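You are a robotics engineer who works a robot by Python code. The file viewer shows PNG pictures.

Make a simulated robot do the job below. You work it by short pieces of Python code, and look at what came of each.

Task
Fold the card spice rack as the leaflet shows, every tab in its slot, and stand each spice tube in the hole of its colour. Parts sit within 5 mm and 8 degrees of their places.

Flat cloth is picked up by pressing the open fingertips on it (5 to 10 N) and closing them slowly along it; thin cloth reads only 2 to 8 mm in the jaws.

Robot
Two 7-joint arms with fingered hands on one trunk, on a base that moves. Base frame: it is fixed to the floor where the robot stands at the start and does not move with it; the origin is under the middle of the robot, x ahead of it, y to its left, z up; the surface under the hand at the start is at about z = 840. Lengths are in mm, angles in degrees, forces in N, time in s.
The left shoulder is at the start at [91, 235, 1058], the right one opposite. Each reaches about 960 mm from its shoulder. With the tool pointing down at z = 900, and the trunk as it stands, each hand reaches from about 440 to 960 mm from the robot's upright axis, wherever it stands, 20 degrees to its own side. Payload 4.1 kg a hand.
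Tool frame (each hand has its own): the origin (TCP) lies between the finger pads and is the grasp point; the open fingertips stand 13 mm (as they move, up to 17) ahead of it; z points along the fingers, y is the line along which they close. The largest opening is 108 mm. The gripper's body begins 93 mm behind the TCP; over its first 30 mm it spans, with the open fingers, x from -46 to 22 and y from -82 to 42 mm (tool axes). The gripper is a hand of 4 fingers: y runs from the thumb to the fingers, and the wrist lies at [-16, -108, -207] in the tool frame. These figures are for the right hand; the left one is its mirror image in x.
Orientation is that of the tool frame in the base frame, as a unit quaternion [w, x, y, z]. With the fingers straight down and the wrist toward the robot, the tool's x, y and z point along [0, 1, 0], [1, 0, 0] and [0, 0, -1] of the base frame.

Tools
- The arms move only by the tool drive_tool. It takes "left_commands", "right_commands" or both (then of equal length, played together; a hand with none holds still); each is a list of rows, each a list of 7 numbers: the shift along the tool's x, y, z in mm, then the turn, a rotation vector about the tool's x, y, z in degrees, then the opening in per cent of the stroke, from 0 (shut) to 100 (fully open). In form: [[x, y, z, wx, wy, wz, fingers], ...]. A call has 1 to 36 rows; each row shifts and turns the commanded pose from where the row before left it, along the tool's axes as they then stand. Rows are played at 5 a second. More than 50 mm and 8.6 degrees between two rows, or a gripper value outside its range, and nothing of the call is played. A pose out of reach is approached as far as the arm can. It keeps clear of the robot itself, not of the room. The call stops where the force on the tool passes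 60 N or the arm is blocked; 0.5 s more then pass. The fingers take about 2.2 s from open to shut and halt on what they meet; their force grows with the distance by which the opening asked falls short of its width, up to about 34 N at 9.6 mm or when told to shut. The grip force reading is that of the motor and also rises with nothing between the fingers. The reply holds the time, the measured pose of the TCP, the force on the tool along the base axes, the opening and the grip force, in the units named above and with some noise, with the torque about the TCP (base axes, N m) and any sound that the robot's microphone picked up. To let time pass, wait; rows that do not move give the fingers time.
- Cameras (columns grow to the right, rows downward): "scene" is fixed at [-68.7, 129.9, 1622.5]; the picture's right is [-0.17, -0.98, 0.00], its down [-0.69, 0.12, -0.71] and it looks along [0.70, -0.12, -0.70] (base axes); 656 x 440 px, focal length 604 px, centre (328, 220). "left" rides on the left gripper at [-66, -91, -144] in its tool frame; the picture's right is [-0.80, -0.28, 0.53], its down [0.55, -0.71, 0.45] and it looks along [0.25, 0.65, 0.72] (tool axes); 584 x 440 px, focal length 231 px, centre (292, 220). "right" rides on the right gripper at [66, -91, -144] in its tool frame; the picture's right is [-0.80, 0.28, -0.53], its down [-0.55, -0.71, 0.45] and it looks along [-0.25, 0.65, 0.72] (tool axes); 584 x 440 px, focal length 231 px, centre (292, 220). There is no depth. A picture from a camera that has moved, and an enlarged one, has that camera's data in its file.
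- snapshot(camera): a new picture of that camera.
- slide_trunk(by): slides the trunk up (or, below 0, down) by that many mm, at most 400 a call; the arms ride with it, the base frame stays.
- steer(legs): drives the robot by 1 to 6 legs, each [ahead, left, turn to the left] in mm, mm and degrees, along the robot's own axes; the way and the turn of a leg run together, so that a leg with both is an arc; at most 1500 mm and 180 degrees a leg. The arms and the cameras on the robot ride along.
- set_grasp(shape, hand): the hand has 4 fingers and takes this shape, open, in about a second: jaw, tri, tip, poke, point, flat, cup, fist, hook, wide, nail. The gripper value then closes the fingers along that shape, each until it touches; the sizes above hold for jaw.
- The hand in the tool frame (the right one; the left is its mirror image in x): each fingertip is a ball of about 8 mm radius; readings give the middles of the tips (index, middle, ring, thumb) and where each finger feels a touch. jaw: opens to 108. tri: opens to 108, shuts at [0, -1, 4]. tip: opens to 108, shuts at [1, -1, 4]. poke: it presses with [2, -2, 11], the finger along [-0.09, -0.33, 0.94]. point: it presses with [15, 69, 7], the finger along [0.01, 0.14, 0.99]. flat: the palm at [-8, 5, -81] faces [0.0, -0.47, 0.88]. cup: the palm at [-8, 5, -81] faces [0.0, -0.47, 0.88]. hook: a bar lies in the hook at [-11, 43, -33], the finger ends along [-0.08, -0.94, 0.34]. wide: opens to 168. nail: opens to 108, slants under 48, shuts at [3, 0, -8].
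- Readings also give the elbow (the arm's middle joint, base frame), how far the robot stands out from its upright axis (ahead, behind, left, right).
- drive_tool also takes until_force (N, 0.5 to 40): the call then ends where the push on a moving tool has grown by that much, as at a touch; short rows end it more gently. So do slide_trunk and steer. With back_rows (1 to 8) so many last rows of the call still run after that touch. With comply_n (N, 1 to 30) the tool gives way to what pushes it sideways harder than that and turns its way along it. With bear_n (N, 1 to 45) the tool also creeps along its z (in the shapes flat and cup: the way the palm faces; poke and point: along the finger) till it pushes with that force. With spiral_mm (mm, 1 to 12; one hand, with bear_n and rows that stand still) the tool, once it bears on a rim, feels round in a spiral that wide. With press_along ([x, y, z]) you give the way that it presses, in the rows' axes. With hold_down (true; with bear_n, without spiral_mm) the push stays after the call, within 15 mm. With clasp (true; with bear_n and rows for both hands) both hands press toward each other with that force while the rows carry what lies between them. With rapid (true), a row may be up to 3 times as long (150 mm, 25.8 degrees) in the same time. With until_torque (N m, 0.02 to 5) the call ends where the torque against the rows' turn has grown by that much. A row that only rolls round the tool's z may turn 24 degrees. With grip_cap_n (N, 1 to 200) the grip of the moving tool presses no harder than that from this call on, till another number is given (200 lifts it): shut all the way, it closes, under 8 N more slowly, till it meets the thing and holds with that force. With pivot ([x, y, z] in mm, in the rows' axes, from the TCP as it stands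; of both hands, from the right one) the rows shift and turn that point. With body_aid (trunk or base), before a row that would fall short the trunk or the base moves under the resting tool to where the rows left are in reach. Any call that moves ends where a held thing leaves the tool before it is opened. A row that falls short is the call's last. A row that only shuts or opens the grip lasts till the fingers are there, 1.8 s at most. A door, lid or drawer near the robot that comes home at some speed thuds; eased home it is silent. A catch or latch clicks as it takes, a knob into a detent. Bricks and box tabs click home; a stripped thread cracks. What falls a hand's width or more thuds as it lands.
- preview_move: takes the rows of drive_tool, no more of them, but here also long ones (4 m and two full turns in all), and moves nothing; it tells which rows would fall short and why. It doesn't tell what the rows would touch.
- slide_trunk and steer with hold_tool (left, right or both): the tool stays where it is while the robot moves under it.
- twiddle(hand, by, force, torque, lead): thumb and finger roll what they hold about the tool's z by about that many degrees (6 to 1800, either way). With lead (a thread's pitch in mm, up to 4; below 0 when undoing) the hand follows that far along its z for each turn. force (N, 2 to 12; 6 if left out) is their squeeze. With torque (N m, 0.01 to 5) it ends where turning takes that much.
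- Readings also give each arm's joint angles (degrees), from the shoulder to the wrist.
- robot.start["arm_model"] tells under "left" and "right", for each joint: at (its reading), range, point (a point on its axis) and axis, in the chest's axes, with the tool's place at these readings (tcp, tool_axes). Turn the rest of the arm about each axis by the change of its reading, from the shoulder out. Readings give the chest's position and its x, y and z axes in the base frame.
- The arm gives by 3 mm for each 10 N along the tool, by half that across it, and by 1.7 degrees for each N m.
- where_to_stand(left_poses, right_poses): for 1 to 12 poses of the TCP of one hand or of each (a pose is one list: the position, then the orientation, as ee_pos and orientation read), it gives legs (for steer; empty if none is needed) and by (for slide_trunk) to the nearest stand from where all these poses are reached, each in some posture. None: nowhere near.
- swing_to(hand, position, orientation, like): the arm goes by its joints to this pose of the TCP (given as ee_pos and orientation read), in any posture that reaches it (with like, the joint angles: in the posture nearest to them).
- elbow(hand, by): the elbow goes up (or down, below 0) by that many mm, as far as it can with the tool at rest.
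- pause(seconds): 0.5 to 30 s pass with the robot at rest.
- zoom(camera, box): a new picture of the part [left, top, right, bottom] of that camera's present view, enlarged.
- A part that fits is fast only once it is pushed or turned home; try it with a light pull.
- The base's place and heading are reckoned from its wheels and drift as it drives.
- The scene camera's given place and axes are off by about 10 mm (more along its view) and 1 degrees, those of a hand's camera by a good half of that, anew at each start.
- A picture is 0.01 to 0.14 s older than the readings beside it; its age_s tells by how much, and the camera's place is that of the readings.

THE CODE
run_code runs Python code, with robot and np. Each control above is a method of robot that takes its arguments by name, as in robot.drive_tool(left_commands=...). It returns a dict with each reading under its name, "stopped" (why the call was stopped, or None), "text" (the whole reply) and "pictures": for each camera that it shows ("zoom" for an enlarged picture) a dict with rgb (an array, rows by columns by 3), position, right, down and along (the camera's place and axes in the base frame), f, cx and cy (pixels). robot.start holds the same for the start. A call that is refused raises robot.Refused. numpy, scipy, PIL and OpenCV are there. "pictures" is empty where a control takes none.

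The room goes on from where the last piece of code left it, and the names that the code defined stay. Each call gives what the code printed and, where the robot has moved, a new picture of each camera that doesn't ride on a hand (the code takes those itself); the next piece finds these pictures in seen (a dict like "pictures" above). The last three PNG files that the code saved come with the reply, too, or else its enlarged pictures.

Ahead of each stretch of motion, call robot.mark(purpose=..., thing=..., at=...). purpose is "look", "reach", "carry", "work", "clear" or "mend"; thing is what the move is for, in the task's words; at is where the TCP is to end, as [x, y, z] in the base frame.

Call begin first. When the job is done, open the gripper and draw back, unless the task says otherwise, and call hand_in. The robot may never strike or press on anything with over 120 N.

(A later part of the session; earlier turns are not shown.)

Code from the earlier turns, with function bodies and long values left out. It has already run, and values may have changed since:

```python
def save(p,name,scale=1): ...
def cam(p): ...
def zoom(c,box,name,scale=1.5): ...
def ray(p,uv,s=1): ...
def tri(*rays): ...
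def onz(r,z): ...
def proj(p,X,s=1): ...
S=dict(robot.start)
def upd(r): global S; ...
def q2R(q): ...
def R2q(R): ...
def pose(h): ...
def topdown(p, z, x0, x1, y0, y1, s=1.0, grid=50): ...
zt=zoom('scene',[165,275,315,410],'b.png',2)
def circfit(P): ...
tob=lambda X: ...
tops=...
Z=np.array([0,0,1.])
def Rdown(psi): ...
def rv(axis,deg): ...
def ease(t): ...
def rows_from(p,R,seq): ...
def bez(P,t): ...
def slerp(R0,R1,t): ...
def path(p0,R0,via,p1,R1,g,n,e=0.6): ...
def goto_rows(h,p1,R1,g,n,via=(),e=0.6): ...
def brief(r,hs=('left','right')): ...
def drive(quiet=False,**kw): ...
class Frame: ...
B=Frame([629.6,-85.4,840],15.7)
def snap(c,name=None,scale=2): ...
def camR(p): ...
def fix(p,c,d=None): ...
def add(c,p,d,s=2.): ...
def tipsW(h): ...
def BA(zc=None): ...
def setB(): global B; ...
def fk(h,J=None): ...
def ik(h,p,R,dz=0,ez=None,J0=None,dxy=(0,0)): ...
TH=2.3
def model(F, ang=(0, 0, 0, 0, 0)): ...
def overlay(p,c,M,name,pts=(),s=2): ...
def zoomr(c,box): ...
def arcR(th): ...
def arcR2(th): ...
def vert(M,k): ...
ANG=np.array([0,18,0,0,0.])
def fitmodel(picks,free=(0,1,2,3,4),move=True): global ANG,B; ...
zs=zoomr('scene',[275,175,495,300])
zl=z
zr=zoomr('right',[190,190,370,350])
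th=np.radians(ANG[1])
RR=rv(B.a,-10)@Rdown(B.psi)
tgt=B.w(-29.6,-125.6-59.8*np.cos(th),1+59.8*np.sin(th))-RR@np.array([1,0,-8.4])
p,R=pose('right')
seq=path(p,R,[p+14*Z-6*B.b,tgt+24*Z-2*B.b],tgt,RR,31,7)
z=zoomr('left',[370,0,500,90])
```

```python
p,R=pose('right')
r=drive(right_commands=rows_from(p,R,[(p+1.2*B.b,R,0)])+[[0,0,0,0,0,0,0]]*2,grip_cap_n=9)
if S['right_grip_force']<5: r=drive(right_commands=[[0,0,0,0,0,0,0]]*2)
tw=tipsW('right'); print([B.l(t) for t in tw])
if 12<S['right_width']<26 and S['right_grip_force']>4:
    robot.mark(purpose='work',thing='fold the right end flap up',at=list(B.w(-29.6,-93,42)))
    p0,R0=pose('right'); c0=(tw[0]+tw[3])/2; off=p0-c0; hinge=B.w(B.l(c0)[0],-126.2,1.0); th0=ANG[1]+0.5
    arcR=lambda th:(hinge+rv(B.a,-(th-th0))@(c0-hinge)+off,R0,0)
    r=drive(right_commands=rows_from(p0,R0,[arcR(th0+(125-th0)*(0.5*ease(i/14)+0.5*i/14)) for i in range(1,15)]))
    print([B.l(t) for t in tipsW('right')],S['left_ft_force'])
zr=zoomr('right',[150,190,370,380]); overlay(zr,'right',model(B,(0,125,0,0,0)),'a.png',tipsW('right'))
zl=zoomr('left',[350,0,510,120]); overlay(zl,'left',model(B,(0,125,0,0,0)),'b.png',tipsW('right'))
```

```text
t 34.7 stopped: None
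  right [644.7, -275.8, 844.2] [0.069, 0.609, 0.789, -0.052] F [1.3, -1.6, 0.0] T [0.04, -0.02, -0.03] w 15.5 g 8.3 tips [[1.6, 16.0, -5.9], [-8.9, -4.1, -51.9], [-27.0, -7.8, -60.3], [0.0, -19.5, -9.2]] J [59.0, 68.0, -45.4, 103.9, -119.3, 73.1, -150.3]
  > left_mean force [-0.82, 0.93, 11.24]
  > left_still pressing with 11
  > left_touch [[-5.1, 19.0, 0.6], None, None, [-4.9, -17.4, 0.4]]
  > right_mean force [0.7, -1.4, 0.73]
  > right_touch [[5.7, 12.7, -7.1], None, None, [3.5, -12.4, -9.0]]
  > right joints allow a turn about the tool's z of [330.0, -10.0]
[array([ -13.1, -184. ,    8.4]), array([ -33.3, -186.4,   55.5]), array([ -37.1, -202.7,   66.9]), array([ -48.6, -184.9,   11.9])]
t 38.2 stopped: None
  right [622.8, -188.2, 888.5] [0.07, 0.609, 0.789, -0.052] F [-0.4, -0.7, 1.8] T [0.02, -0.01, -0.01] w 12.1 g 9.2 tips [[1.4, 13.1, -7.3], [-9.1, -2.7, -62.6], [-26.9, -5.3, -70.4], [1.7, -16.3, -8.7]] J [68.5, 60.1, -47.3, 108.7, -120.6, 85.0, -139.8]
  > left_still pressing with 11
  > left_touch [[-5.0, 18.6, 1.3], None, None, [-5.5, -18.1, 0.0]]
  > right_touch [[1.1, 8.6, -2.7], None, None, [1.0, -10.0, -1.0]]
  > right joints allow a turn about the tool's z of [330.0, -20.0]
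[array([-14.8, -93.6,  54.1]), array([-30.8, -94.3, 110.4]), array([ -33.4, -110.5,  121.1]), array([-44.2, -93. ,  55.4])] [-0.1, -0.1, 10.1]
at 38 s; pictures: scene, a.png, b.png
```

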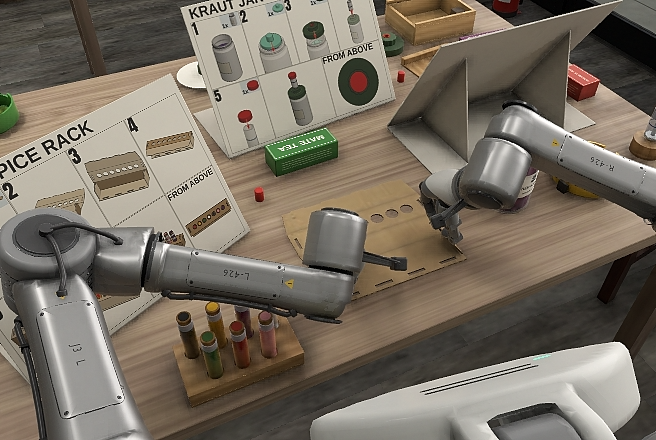

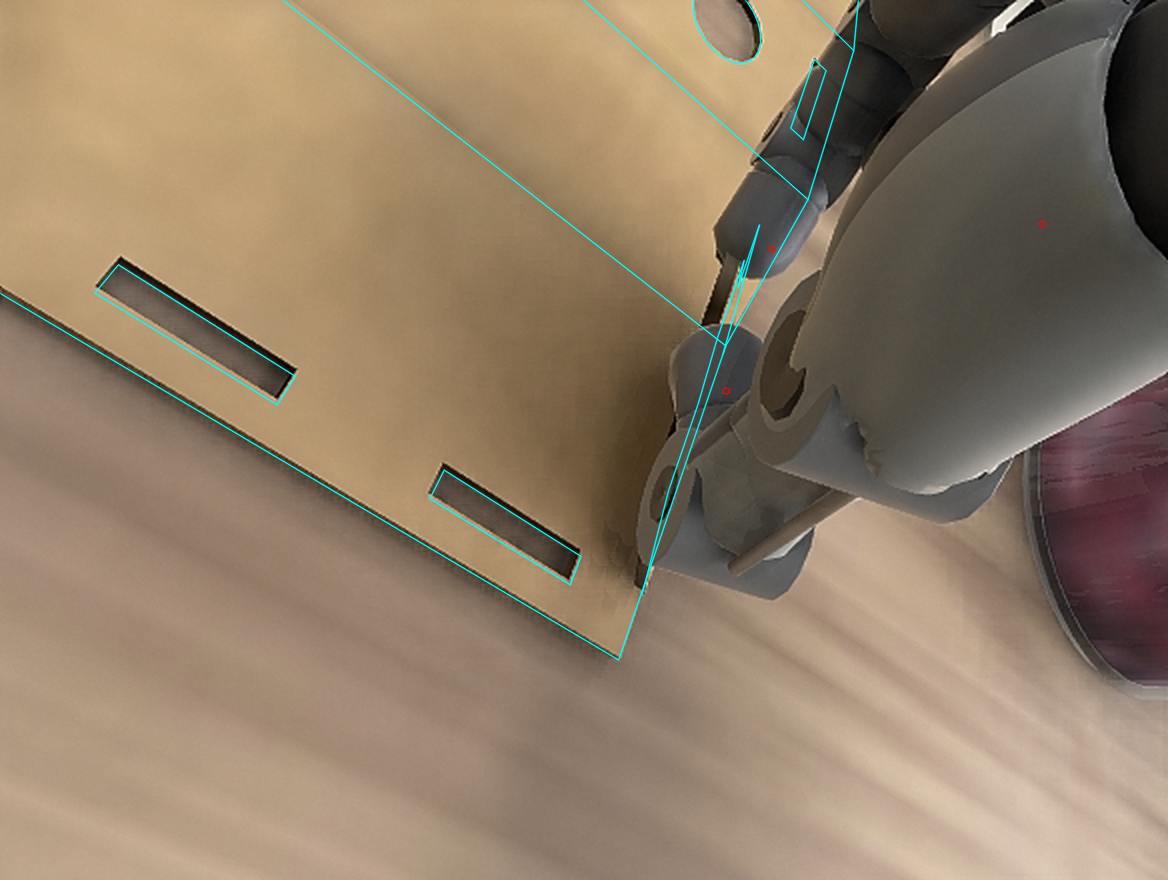

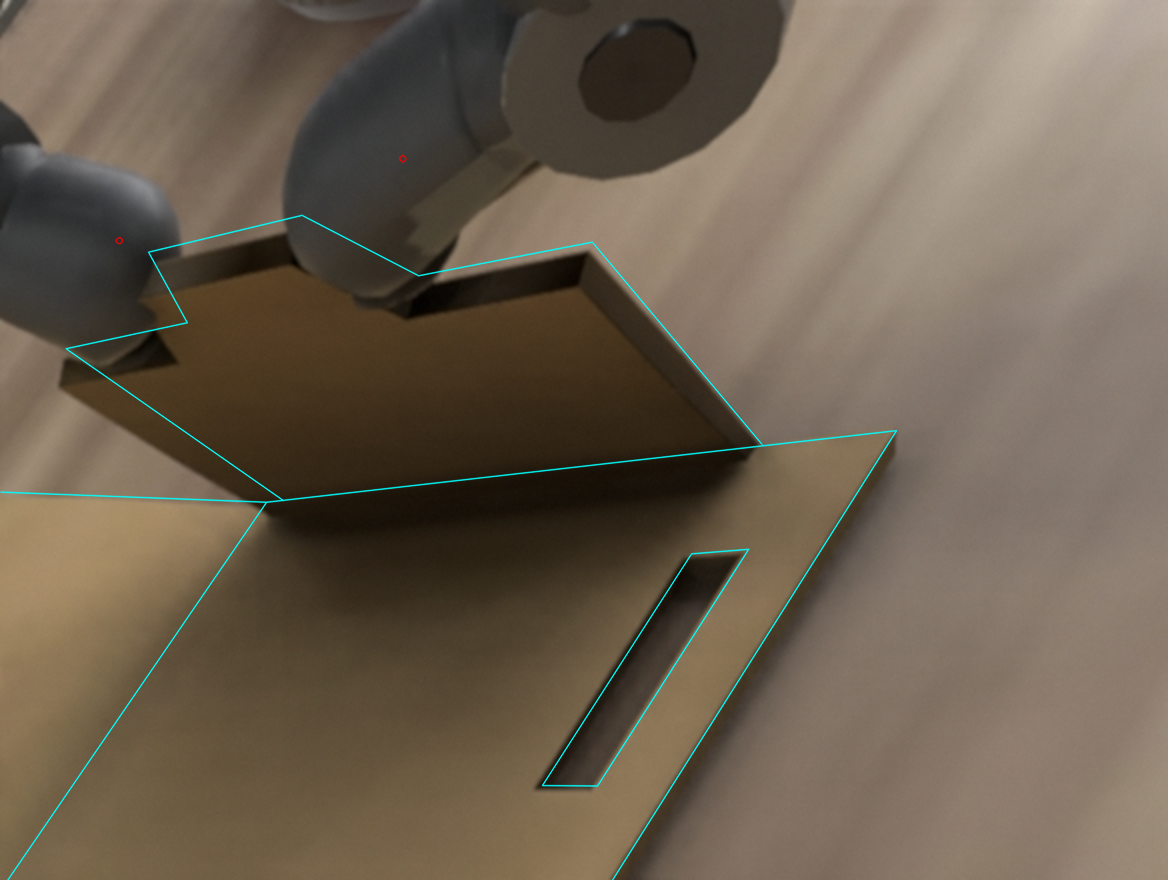

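```python
p,R=pose('right'); d0=p-arcR(125)[0]
seq=[(arcR(t)[0]+d0,R0,0) for t in(119,110,102)]+[(arcR(100)[0]+d0+2*Z,R0,30),(arcR(100)[0]+d0+5*Z,R0,30),(arcR(100)[0]+d0+8*Z,R0,30)]
r=drive(right_commands=rows_from(p,R,seq))
def model(F,ang=(0,0,0,0,0),side=1):
    # hinges at mid thickness; side=+1 inner surface, -1 outer
    al,ar,a1,a2,a3=np.radians(ang); z0=2.0-TH/2; M={}; n=side*TH/2
    W=lambda a,b,z:F.w(a,b,z0+z)
    M['floor']=[W(*q,TH/2) for q in[(0,125.6),(-69.6,125.3),(-69.6,-125.3),(0,-125.6),(0,125.6)]]
    for i,bc in enumerate((93.8,31.3,-31.3,-93.8)): M['fs%d'%i]=[W(a,bc+b,TH/2) for a,b in[(-57.2,16),(-62.6,16),(-62.6,-16),(-57.2,-16),(-57.2,16)]]
    for nm,s,an,tl in(('L',1,al,58.3),('R',-1,ar,65.3)):
        M[nm]=[W(a,s*(125.6+u*np.cos(an)-n*np.sin(an)),u*np.sin(an)+n*np.cos(an)) for a,u in[(-2.3,0),(-2.3,50.1),(-17.4,50.4),(-21.8,tl),(-37.5,tl),(-41.7,50.4),(-57,50.1),(-57.3,0)]]
    d=lambda t:np.array([np.cos(t),np.sin(t)])
    h1=52.5*d(a1); h2=h1+59.9*d(a1+a2)
    def P(o,t,u,b): q=o+u*d(t)+n*d(t+np.pi/2); return W(q[0],b,q[1])
    M['back']=[P(0,a1,u,b) for u,b in[(0,125.6),(52.5,135.4),(52.5,-135.4),(0,-125.6)]]
    M['top']=[P(h1,a1+a2,u,b) for u,b in[(0,135.4),(59.9,135.3),(59.9,-135.3),(0,-135.4),(0,135.4)]]
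    M['front']=[P(h2,a1+a2+a3,u,b) for u,b in[(0,135.3),(49.9,125.4),(49.9,-125.4),(0,-135.3)]]
    for i in range(7): M['h%d'%i]=[P(h1,a1+a2,29.9+12*np.cos(t),93.3-31.1*i+12*np.sin(t)) for t in np.linspace(0,2*np.pi,25)]
    for nm,s in(('sl',1),('sr',-1)): M[nm]=[P(h1,a1+a2,29.9+u,s*(125.6+v)) for u,v in[(-14,-2.5),(14,-2.5),(14,2.5),(-14,2.5),(-14,-2.5)]]
    return M
zr=zoomr('right',[200,220,370,380]); overlay(zr,'right',model(B,(0,90,0,0,0)),'a.png',tipsW('right'))
zl=zoomr('left',[350,0,510,120]); overlay(zl,'left',model(B,(0,90,0,0,0)),'b.png',tipsW('right'))
zs=zoomr('scene',[410,195,490,270]); overlay(zs,'scene',model(B,(0,90,0,0,0)),'c.png',tipsW('right'))
```

```text
t 39.9 stopped: None
  right [628.6, -212.0, 901.5] [0.069, 0.609, 0.789, -0.052] F [0.9, -0.2, 0.3] T [0.0, -0.02, 0.0] w 32.5 g 0.0 tips [[0.9, 24.0, -8.0], [-8.3, -3.8, -51.0], [-26.6, -7.5, -60.2], [-0.4, -23.4, -9.1]] J [68.3, 63.0, -45.3, 107.1, -117.8, 84.1, -143.6]
  > left_still pressing with 11
  > left_touch [[-5.4, 19.4, 1.4], None, None, None]
  > right joints allow a turn about the tool's z of [330.0, -20.0]
at 40 s; pictures: scene, a.png, b.png, c.png
```

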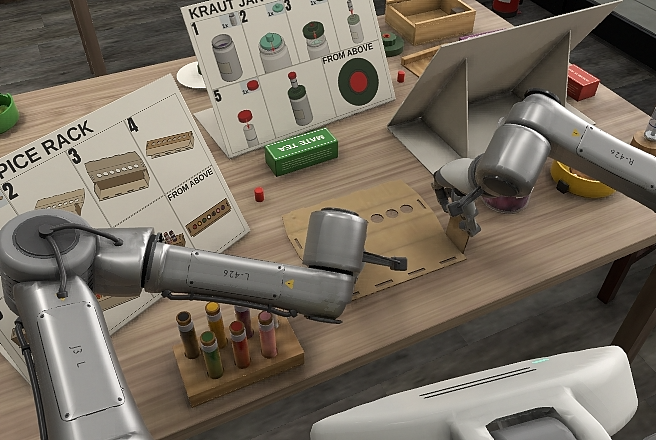

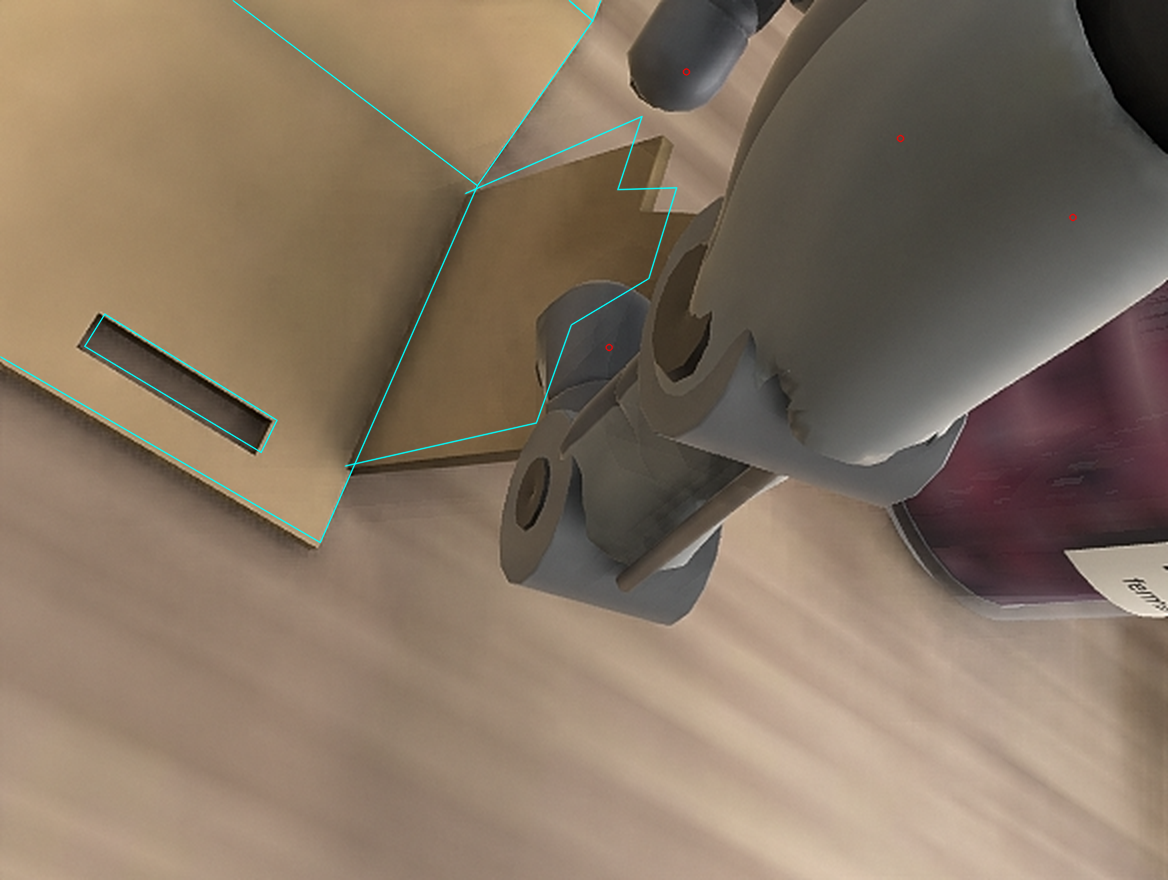

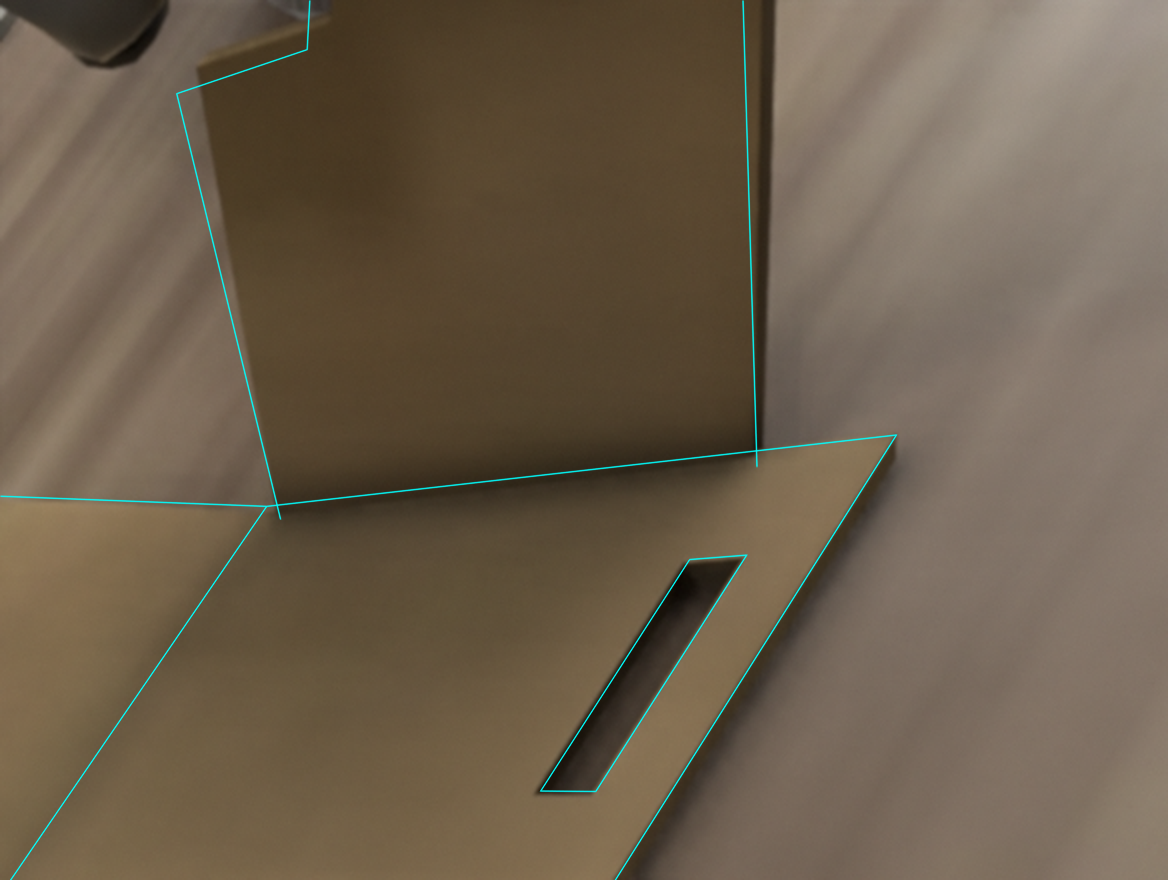

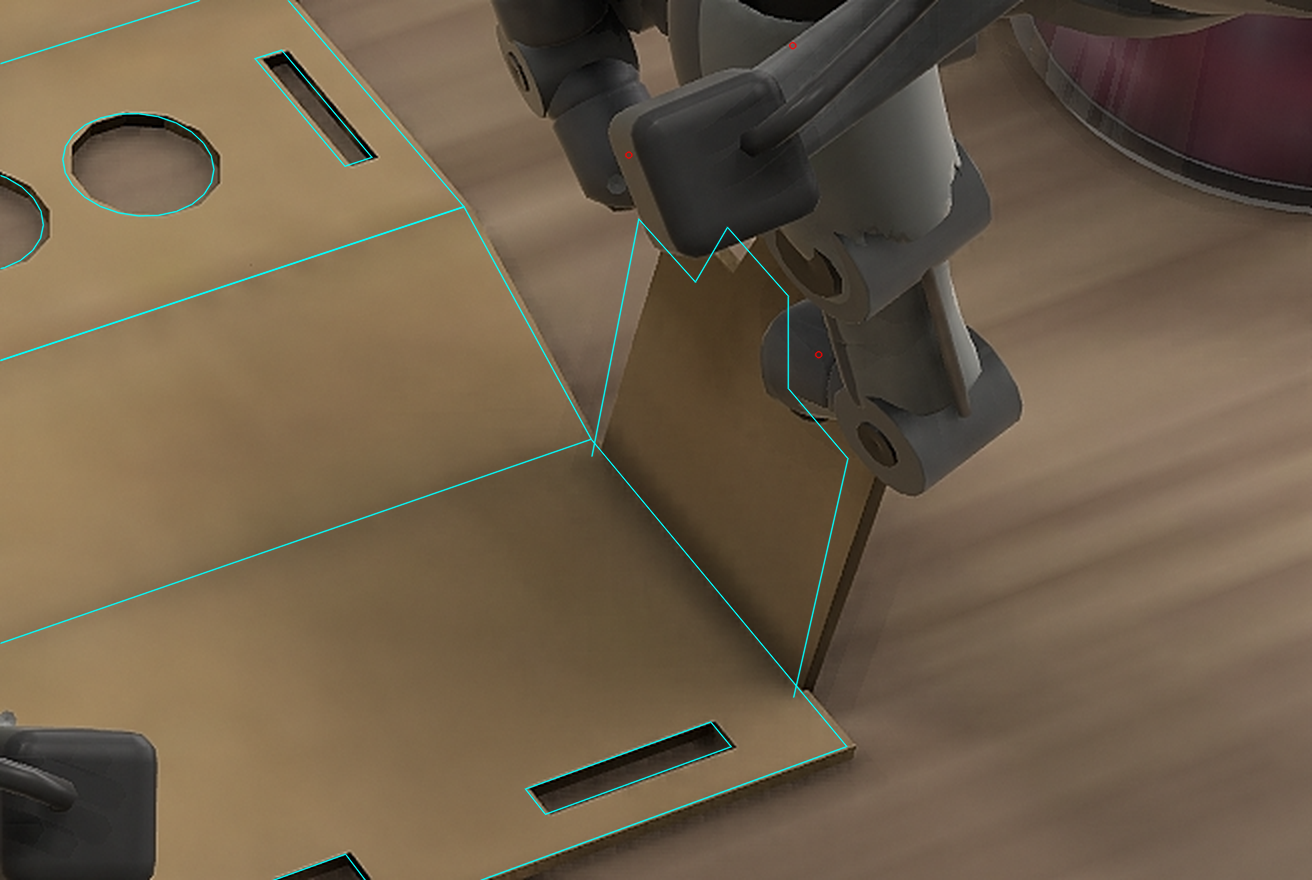

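```python
ANG[1]=85
fitmodel([('right',zr,{'FR':(319,543),'Rof':(663,137),'Rtbf':(640,209),'BR':(478,186)}),('left',zl,{'FR':(896,436),'Rof':(197,69)})],free=(1,))
r=upd(robot.pause(seconds=1.5))
zr2=zoomr('right',[200,220,370,380]); overlay(zr2,'right',model(B,ANG),'a.png')
```

```text
B [625.1 -87.9 841.3] 14.8 ang [ 0.  84.5  0.   0.   0. ] res mm [ 0.1 -0.1 -0.3 -0.6 -0.3 -0.4 -0.2 -0.1  0.  -0.   0.4 -0.8]
at 41 s; pictures: scene, a.png
```

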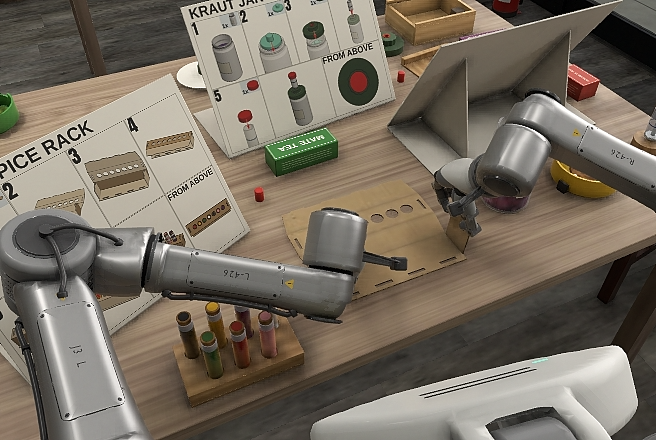

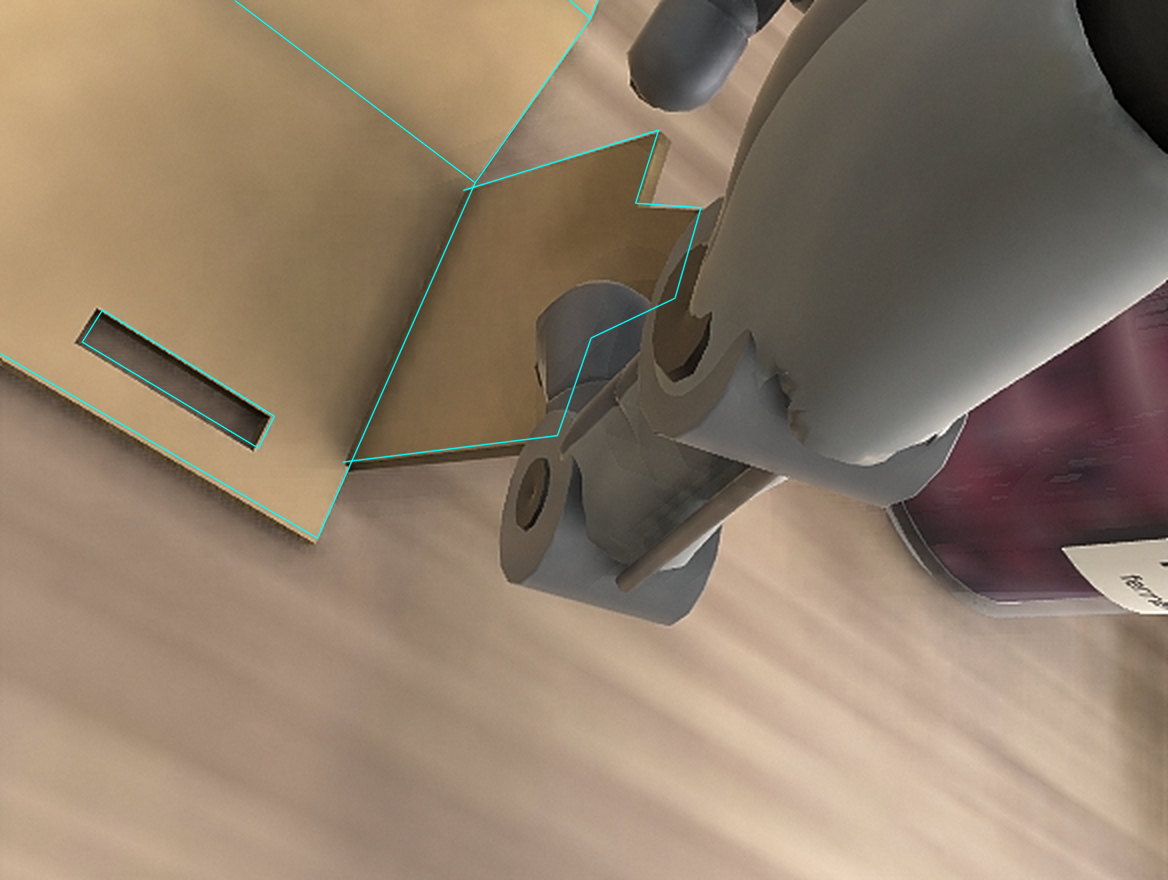

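```python
Bs,As=B,ANG.copy(); ANG[1]=125
fitmodel([('left',zl,{'FR':(896,431),'Ron':(579,287),'Rof':(59,386),'Rtbn':(406,319),'Rtbf':(177,364),'Rttf':(142,301)})],free=(1,))
B,ANG=Bs,As
def flap_pt(s,th,u,n,a=-29.6):
    t=np.radians(th); return B.w(a,s*(125.6+u*np.cos(t)+n*np.sin(t)),0.85+u*np.sin(t)-n*np.cos(t))
for th in(84,100,120,133): print(B.l(flap_pt(-1,th,43,9.3)))
```

```text
B [625.8 -88.4 841.3] 14.9 ang [  0.  126.4   0.    0.    0. ] res mm [-0.8  0.   0.   0.3  0.4  0.1  0.3  0.1  0.5 -0.2 -0.1 -0.1]
[ -29.6 -139.3   42.6]
[ -29.6 -127.3   44.8]
[ -29.6 -112.2   42.7]
[ -29.6 -103.1   38.6]
at 41 s; pictures: none, as the robot has not moved
```

```python
robot.mark(purpose='work',thing='crease the right end flap until it rests upright',at=list(B.w(-29.6,-105,31)))
def tcp_for(ballpt,R,tip=(1,0,-8.5)): return ballpt-R@np.array(tip)
p,R=pose('right'); RR=rv(B.a,-10)@Rdown(B.psi)
st=tcp_for(flap_pt(-1,80,43,11),RR)
seq=path(p,R,[p-20*B.b+3*Z,st-8*B.b+22*Z],st,RR,lambda t:30 if t<0.5 else 22,5,e=0.3)
seq+=[(tcp_for(flap_pt(-1,t,43,9.3),RR),RR,22) for t in(88,98,108,117,124,128,130)]
r=drive(right_commands=rows_from(p,R,seq))
print([B.l(t) for t in tipsW('right')])
zl=zoomr('left',[370,20,500,120]); overlay(zl,'left',model(B,(0,130,0,0,0)),'b.png',tipsW('right'))
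zr=zoomr('right',[200,220,370,380]); overlay(zr,'right',model(B,(0,130,0,0,0)),'a.png',tipsW('right'))
```

```text
t 44.0 stopped: None
  right [625.1, -199.0, 874.9] [0.069, 0.609, 0.789, -0.052] F [0.6, -1.4, 1.2] T [0.02, 0.01, 0.03] w 22.8 g 0.0 tips [[2.1, 20.4, -6.4], [-8.3, -3.8, -51.0], [-27.1, -7.9, -60.0], [0.1, -20.0, -8.4]] J [66.9, 61.3, -47.1, 108.6, -120.9, 83.4, -140.7]
  > left_still pressing with 11
  > left_touch [[-5.7, 18.9, 0.6], None, None, None]
  > right_touch [[5.1, 16.9, 2.0], None, None, None]
  > right joints allow a turn about the tool's z of [330.0, -20.0]
[array([  -8. , -104.2,   39.5]), array([ -32.3, -106.8,   85.2]), array([ -36.5, -123.7,   97.3]), array([ -48.4, -105.8,   41.8])]
at 44 s; pictures: scene, b.png, a.png
```

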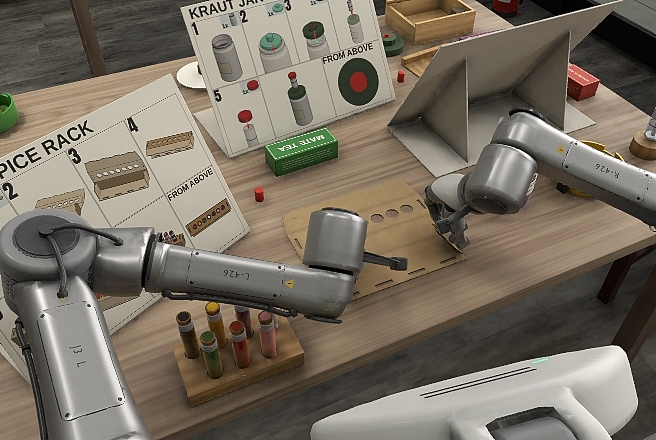

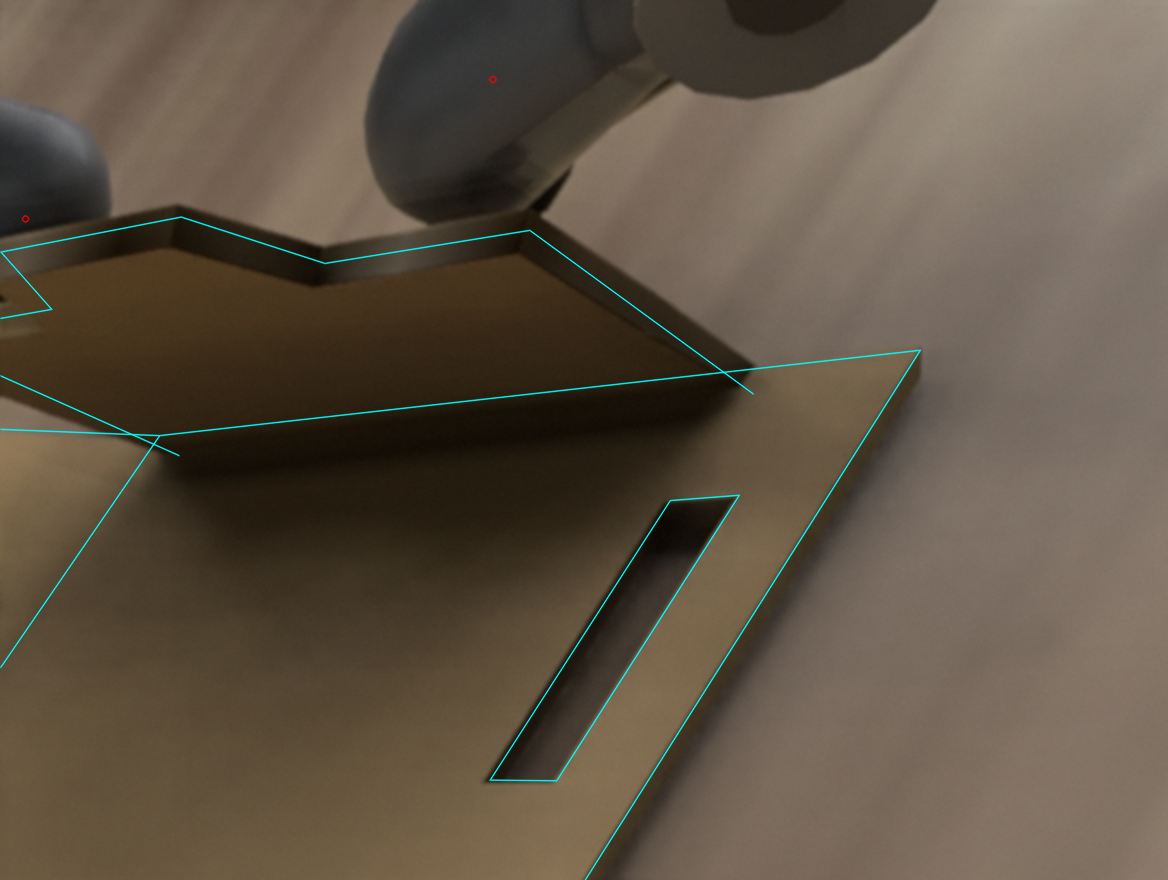

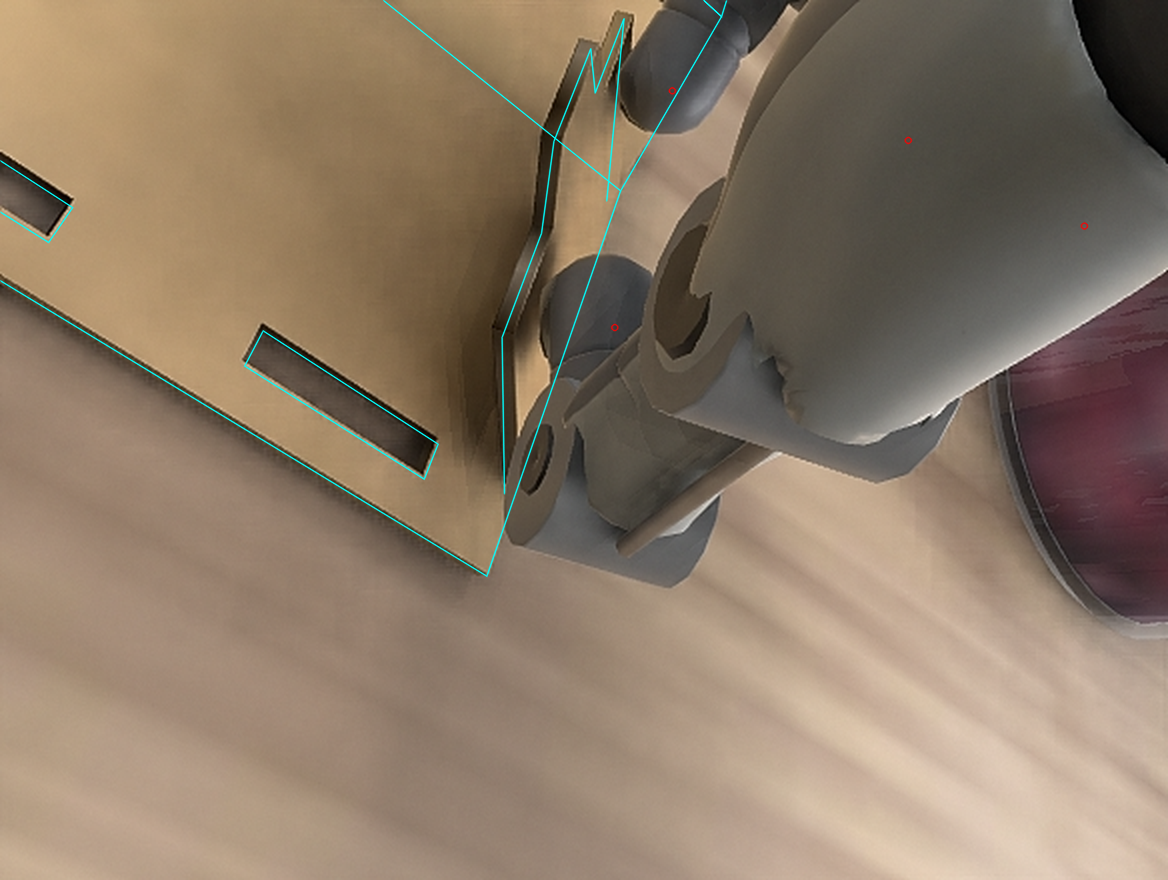

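```python
Bs=B; ANG[1]=131
fitmodel([('left',zl,{'FR':(920,350),'Ron':(518,252),'Rtbn':(316,287),'Rttn':(171,248)})],free=(1,))
B=Bs
p,R=pose('right')
seq=[(tcp_for(flap_pt(-1,t,43,9.3),RR),RR,22) for t in(125,116,106,97,89,84)]
r=drive(right_commands=rows_from(p,R,seq))
zl=zoomr('left',[370,0,500,100]); overlay(zl,'left',model(B,(0,90,0,0,0)),'b.png',tipsW('right'))
zr=zoomr('right',[170,190,340,350]); overlay(zr,'right',model(B,(0,90,0,0,0)),'a.png',tipsW('right'))
zs=zoomr('scene',[410,195,490,270]); overlay(zs,'scene',model(B,(0,90,0,0,0)),'c.png',tipsW('right'))
```

```text
B [626.6 -88.3 841.3] 14.25 ang [  0.  131.8   0.    0.    0. ] res mm [-0.1 -0.   0.1  0.3  0.1 -0.2  0.  -0.1]
t 45.7 stopped: None
  right [630.1, -230.7, 873.5] [0.069, 0.609, 0.789, -0.052] F [0.2, 0.5, 1.0] T [-0.05, 0.06, 0.04] w 22.1 g 0.2 tips [[2.1, 20.4, -6.4], [-8.3, -3.8, -51.0], [-27.1, -7.9, -60.0], [0.1, -20.0, -8.4]] J [64.9, 65.0, -46.2, 107.2, -118.9, 79.9, -144.7]
  > left_still pressing with 11
  > left_touch [[-4.9, 19.0, 1.2], None, None, None]
  > right joints allow a turn about the tool's z of [330.0, -20.0]
at 46 s; pictures: scene, b.png, a.png, c.png
```

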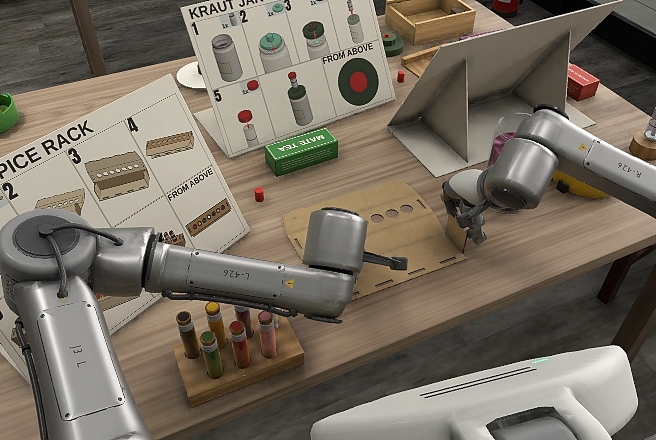

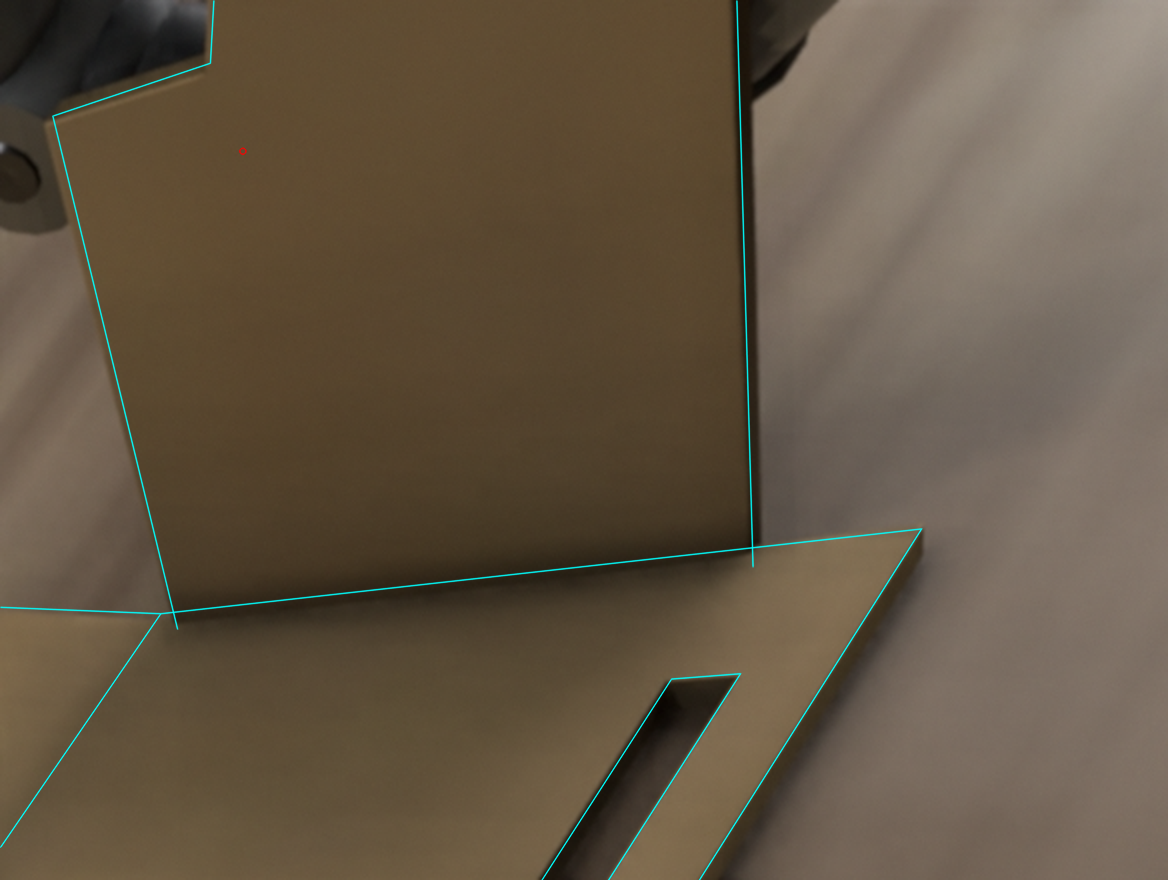

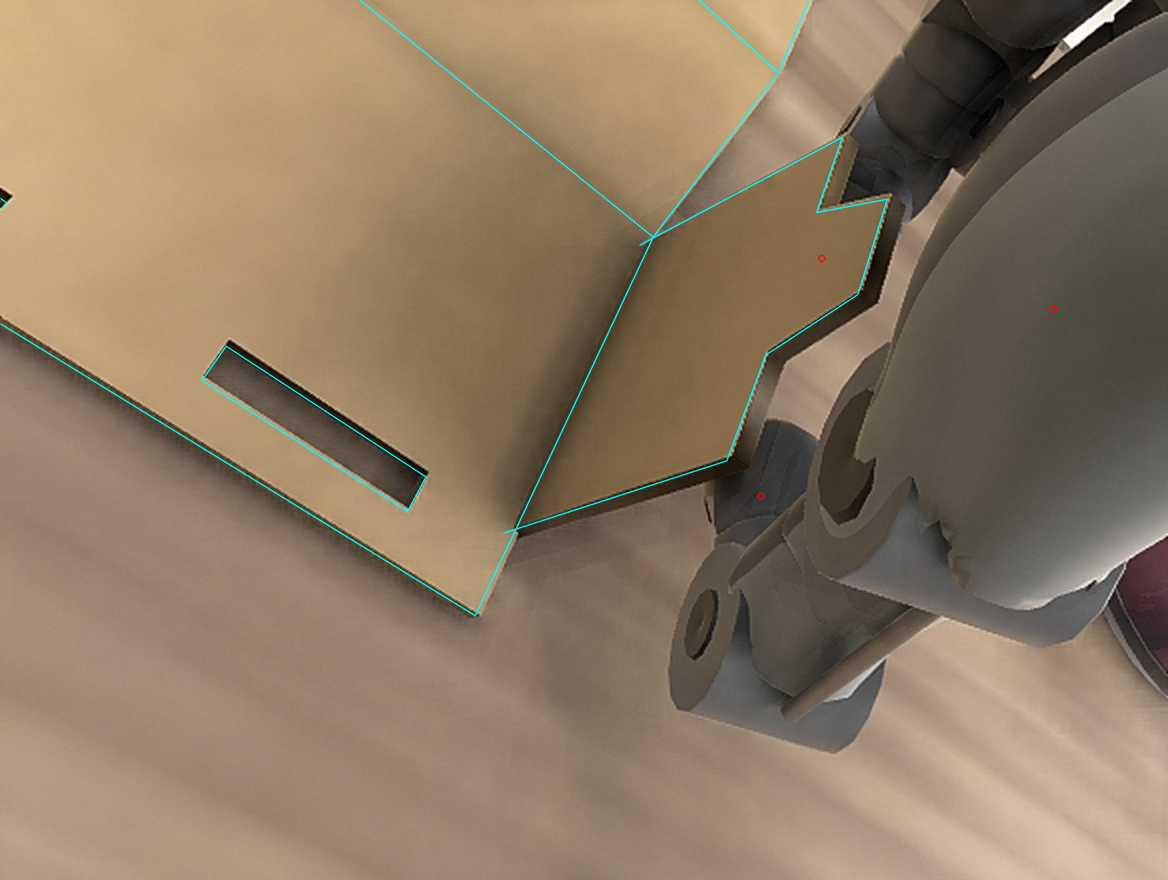

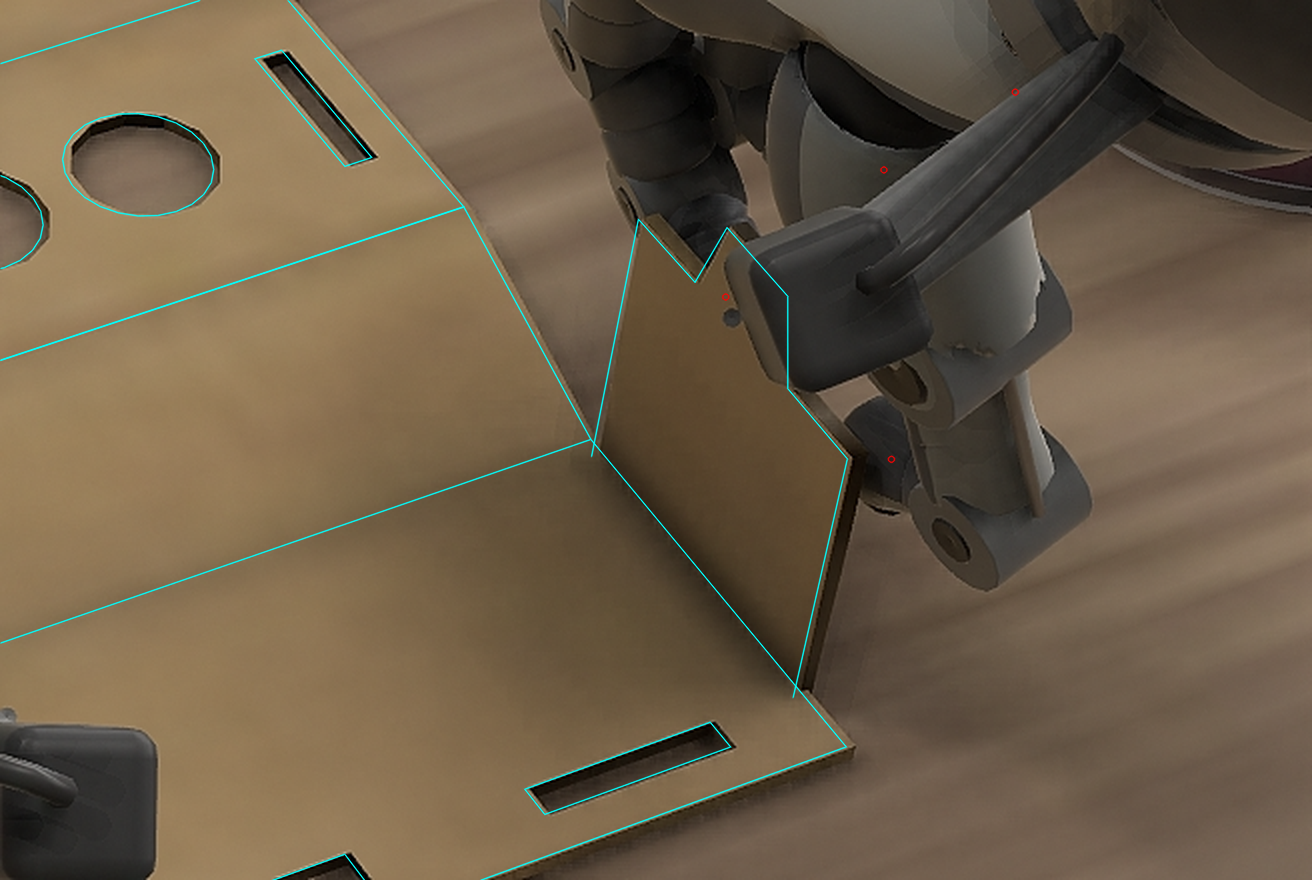

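```python
ANG[1]=90.6
POKE=np.array([2,-2,11.])
def show(h,p,R,ez,tag,**k):
    J,e,P=ik(h,p,R,ez=ez,**k); print(tag,h,'J',J,'err',round(e,1),'elbow',P[3],'wrist',P[5]); return J
print(S['right_elbow'],S['left_elbow'],S['chest position'])
for yaw in(0,25,45,70):
  for tilt in(30,42):
    Rh=rv(B.b,-tilt)@Rdown(B.psi+yaw); ph=B.w(-34,-35,2)-Rh@POKE
    show('right',ph,Rh,1030,'hold yaw %d tilt %d z=%s'%(yaw,tilt,np.round(Rh[:,2],2)))
show('left',B.w(-29.6,184,1),rv(B.a,15)@Rdown(B.psi),1100,'lflap')
show('left',B.w(-29.6,103,35),rv(B.a,15)@Rdown(B.psi),1100,'lflap end')
for yaw in(0,-50,-90):
    show('left',B.w(160,20,2),Rdown(B.psi+yaw),1120,'far edge yaw %d'%yaw)
    show('left',B.w(10,20,105),rv(B.b,15)@Rdown(B.psi+yaw),1120,'top yaw %d'%yaw)
    show('left',B.w(-50,20,55),Rdown(B.psi+yaw),1120,'press yaw %d'%yaw)
```

```text
[345.7, -521.4, 1033.1] [451.5, 365.1, 1087.7] [3.9, -1.0, 1034.1]
hold yaw 0 tilt 30 z=[ 0.5  0.1 -0.9] right J [  65.2   65.9  -60.5  131.9 -156.    66.8 -102.3] err 0.0 elbow [ 343.8 -524.  1030. ] wrist [ 411.5 -199.5  979. ]
hold yaw 0 tilt 42 z=[ 0.7  0.2 -0.7] right J [  42.9   60.5  -37.9  134.2 -163.    63.8 -116.4] err 15.4 elbow [ 301.1 -534.4  924.8] wrist [ 398.8 -214.1  954.8]
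hold yaw 25 tilt 30 z=[ 0.5  0.1 -0.9] right J [  61.2   70.4  -56.7  125.2 -142.1   43.5 -135.4] err 0.0 elbow [ 316.5 -546.  1030. ] wrist [ 437.4 -237.3  987.8]
hold yaw 25 tilt 42 z=[ 0.7  0.2 -0.7] right J [  52.5   70.2  -52.2  131.7 -163.    43.2 -126.2] err 2.1 elbow [ 297.3 -556.1  997. ] wrist [ 413.7 -244.5  949. ]
hold yaw 45 tilt 30 z=[ 0.5  0.1 -0.9] right J [  66.2   72.8  -64.8  117.2 -119.    28.3 -171. ] err 1.5 elbow [ 314.4 -547.9 1054.1] wrist [ 464.6 -256.1 1000.1]
hold yaw 45 tilt 42 z=[ 0.7  0.2 -0.7] right J [  58.4   73.7  -58.6  124.5 -145.5   26.2 -154.2] err 0.0 elbow [ 295.9 -560.1 1030. ] wrist [ 438.  -264.7  963.7]
hold yaw 70 tilt 30 z=[ 0.5  0.1 -0.9] right J [ 116.9   64.8 -124.3  116.1 -163.    -2.2 -123.4] err 5.0 elbow [ 344.1 -452.6 1247.3] wrist [ 505.1 -269.2 1016.2]
hold yaw 70 tilt 42 z=[ 0.7  0.2 -0.7] right J [  94.2   74.3 -101.   117.9 -134.9    5.8 -171. ] err 4.9 elbow [ 324.7 -521.7 1156.8] wrist [ 468.3 -273.   986.9]
lflap left J [  90.4   42.2  -86.4  129.4   62.4 -106.   114.2] err 0.0 elbow [ 451.6  357.2 1100. ] wrist [ 454.6   18.1 1046.5]
lflap end left J [  93.1   31.1  -80.2  117.3   66.3 -110.4  111.1] err 0.0 elbow [ 469.5  282.7 1100. ] wrist [ 475.3  -60.2 1080.5]
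far edge yaw 0 left J [ 99.2  25.  -97.9  78.6  67.  -69.4  97.6] err 0.0 elbow [ 470.2  233.9 1120. ] wrist [ 666.   -39.6 1050.3]
top yaw 0 left J [ 96.   28.3 -68.7  95.5  77.7 -98.5  99.6] err 0.0 elbow [ 469.2  258.9 1120. ] wrist [ 576.3  -63.3 1174.3]
press yaw 0 left J [ 97.2  27.2 -80.  114.4  64.8 -99.9 120.5] err 0.0 elbow [ 469.8  249.6 1120. ] wrist [ 462.9  -93.3 1103.3]
far edge yaw -50 left J [ 96.7  33.6 -95.9  80.6  80.1 -40.6  41.5] err 0.0 elbow [ 465.1  293.4 1120. ] wrist [ 695.7   47.9 1050.3]
top yaw -50 left J [ 93.   39.  -69.6  99.8  86.8 -67.2  51.3] err 0.0 elbow [ 456.6  331.7 1120. ] wrist [ 604.4   23.8 1161.1]
press yaw -50 left J [ 93.8  39.7 -81.3 119.7  59.9 -65.8  73.8] err 0.0 elbow [ 455.7  335.  1120. ] wrist [ 492.7   -5.7 1103.3]
far edge yaw -90 left J [ 98.5  26.5 -94.   54.8 134.2 -50.  -41. ] err 0.0 elbow [ 470.   244.2 1119.9] wrist [ 762.8   81.1 1050.3]
top yaw -90 left J [ 93.2  38.1 -68.8  86.  117.4 -61.5  -6.2] err 0.0 elbow [ 458.1  326.2 1120. ] wrist [ 669.    56.3 1142.1]
press yaw -90 left J [ 92.8  42.4 -77.6 111.6  88.4 -48.5  16.5] err 0.0 elbow [ 450.1  353.  1120. ] wrist [ 559.8   27.4 1103.3]
at 46 s; pictures: none, as the robot has not moved
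```

```python
zt2=fix(zt,'scene')
TUBE0={k:onz(ray(zt2,uv,2),952) for k,uv in tops.items()}
print({k:B.l(v) for k,v in TUBE0.items()})
robot.mark(purpose='clear',thing='right end flap',at=list(B.w(-35,-135,95)))
pl,Rl=pose('left'); pr,Rr=pose('right')
RL=rv(B.a,13)@Rdown(B.psi)
Rmid=slerp(Rl,RL,0.5); plm=B.w(-30,125,24)
r=drive(left_commands=rows_from(pl,Rl,path(pl,Rl,[pl+22*Z],plm,Rmid,31,5)),right_commands=rows_from(pr,Rr,path(pr,Rr,[pr-10*B.b+25*Z],B.w(-36,-138,92),Rr,22,5)))
r=upd(robot.set_grasp(shape='poke',hand='right')); brief(r,['right'])
Rh=rv(B.b,-35)@Rdown(B.psi+25); ph=B.w(-33,-65,2+8)-Rh@POKE
robot.mark(purpose='reach',thing='hold the floor panel, reach the left end flap',at=list(ph))
pl,Rl=pose('left'); pr,Rr=pose('right')
rl=rows_from(pl,Rl,path(pl,Rl,[B.w(-29.6,178,26)],B.w(-29.6,185,14),RL,31,9))
rr_=rows_from(pr,Rr,path(pr,Rr,[B.w(-36,-70,100),ph+45*Z],ph,Rh,100,9))
print(robot.preview_move(left_commands=rl,right_commands=rr_)['text'])
snap('right','r.png');
```

```text
{'black': array([-75.8, 355. , 110.7]), 'yellow': array([-75.6, 314.6, 110.7]), 'purple': array([-75.7, 274.4, 110.7]), 'white': array([-75.5, 234.2, 110.7]), 'green': array([-120.8,  334.5,  110.7]), 'red': array([-120.8,  294.4,  110.7]), 'pink': array([-120.5,  254.1,  110.7])}
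t 47.2 stopped: None
  left [562.5, 25.7, 859.6] [-0.048, 0.707, 0.704, 0.036] F [-1.1, -0.3, 0.3] T [0.0, 0.0, -0.01] w 33.7 g 0.0 tips [[-0.9, 24.0, -7.5], [10.5, -4.0, -51.2], [26.9, -8.2, -59.9], [0.4, -25.0, -9.1]] J [92.9, 43.2, -85.9, 129.3, 57.8, -91.5, 105.3]
  right [626.9, -231.2, 935.0] [0.069, 0.609, 0.789, -0.052] F [0.1, -0.8, 0.0] T [-0.01, -0.02, 0.0] w 22.1 g 0.1 tips [[2.1, 20.4, -6.4], [-8.3, -3.8, -51.0], [-27.1, -7.9, -60.0], [0.1, -20.0, -8.4]] J [70.5, 66.3, -44.3, 105.9, -113.6, 84.5, -146.5]
  > left joints allow a turn about the tool's z of [260.0, -100.0]
  > right joints allow a turn about the tool's z of [340.0, -20.0]
t 48.8 stopped: None
  right [626.7, -231.3, 934.7] [0.069, 0.609, 0.789, -0.052] F [0.1, -0.4, 0.1] T [-0.01, 0.0, 0.01] w 0.1 g 0.1 tips [[1.3, 5.8, 5.1], [-10.0, -2.8, -44.8], [-27.2, -8.6, -56.3], [5.5, 0.1, -40.6]] J [70.5, 66.3, -44.3, 106.0, -113.6, 84.5, -146.5]
every row is in reach
left fingertips at the last pose, as now bent (base frame): [[572.0, 87.0, 861.0], [545.0, 81.0, 907.0], [537.0, 94.0, 919.0], [525.0, 75.0, 864.0]]
right fingertips at the last pose, as now bent (base frame): [[612.0, -157.0, 860.0], [585.0, -179.0, 899.0], [586.0, -197.0, 910.0], [580.0, -164.0, 892.0]]
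at 49 s; pictures: scene, r.png
```

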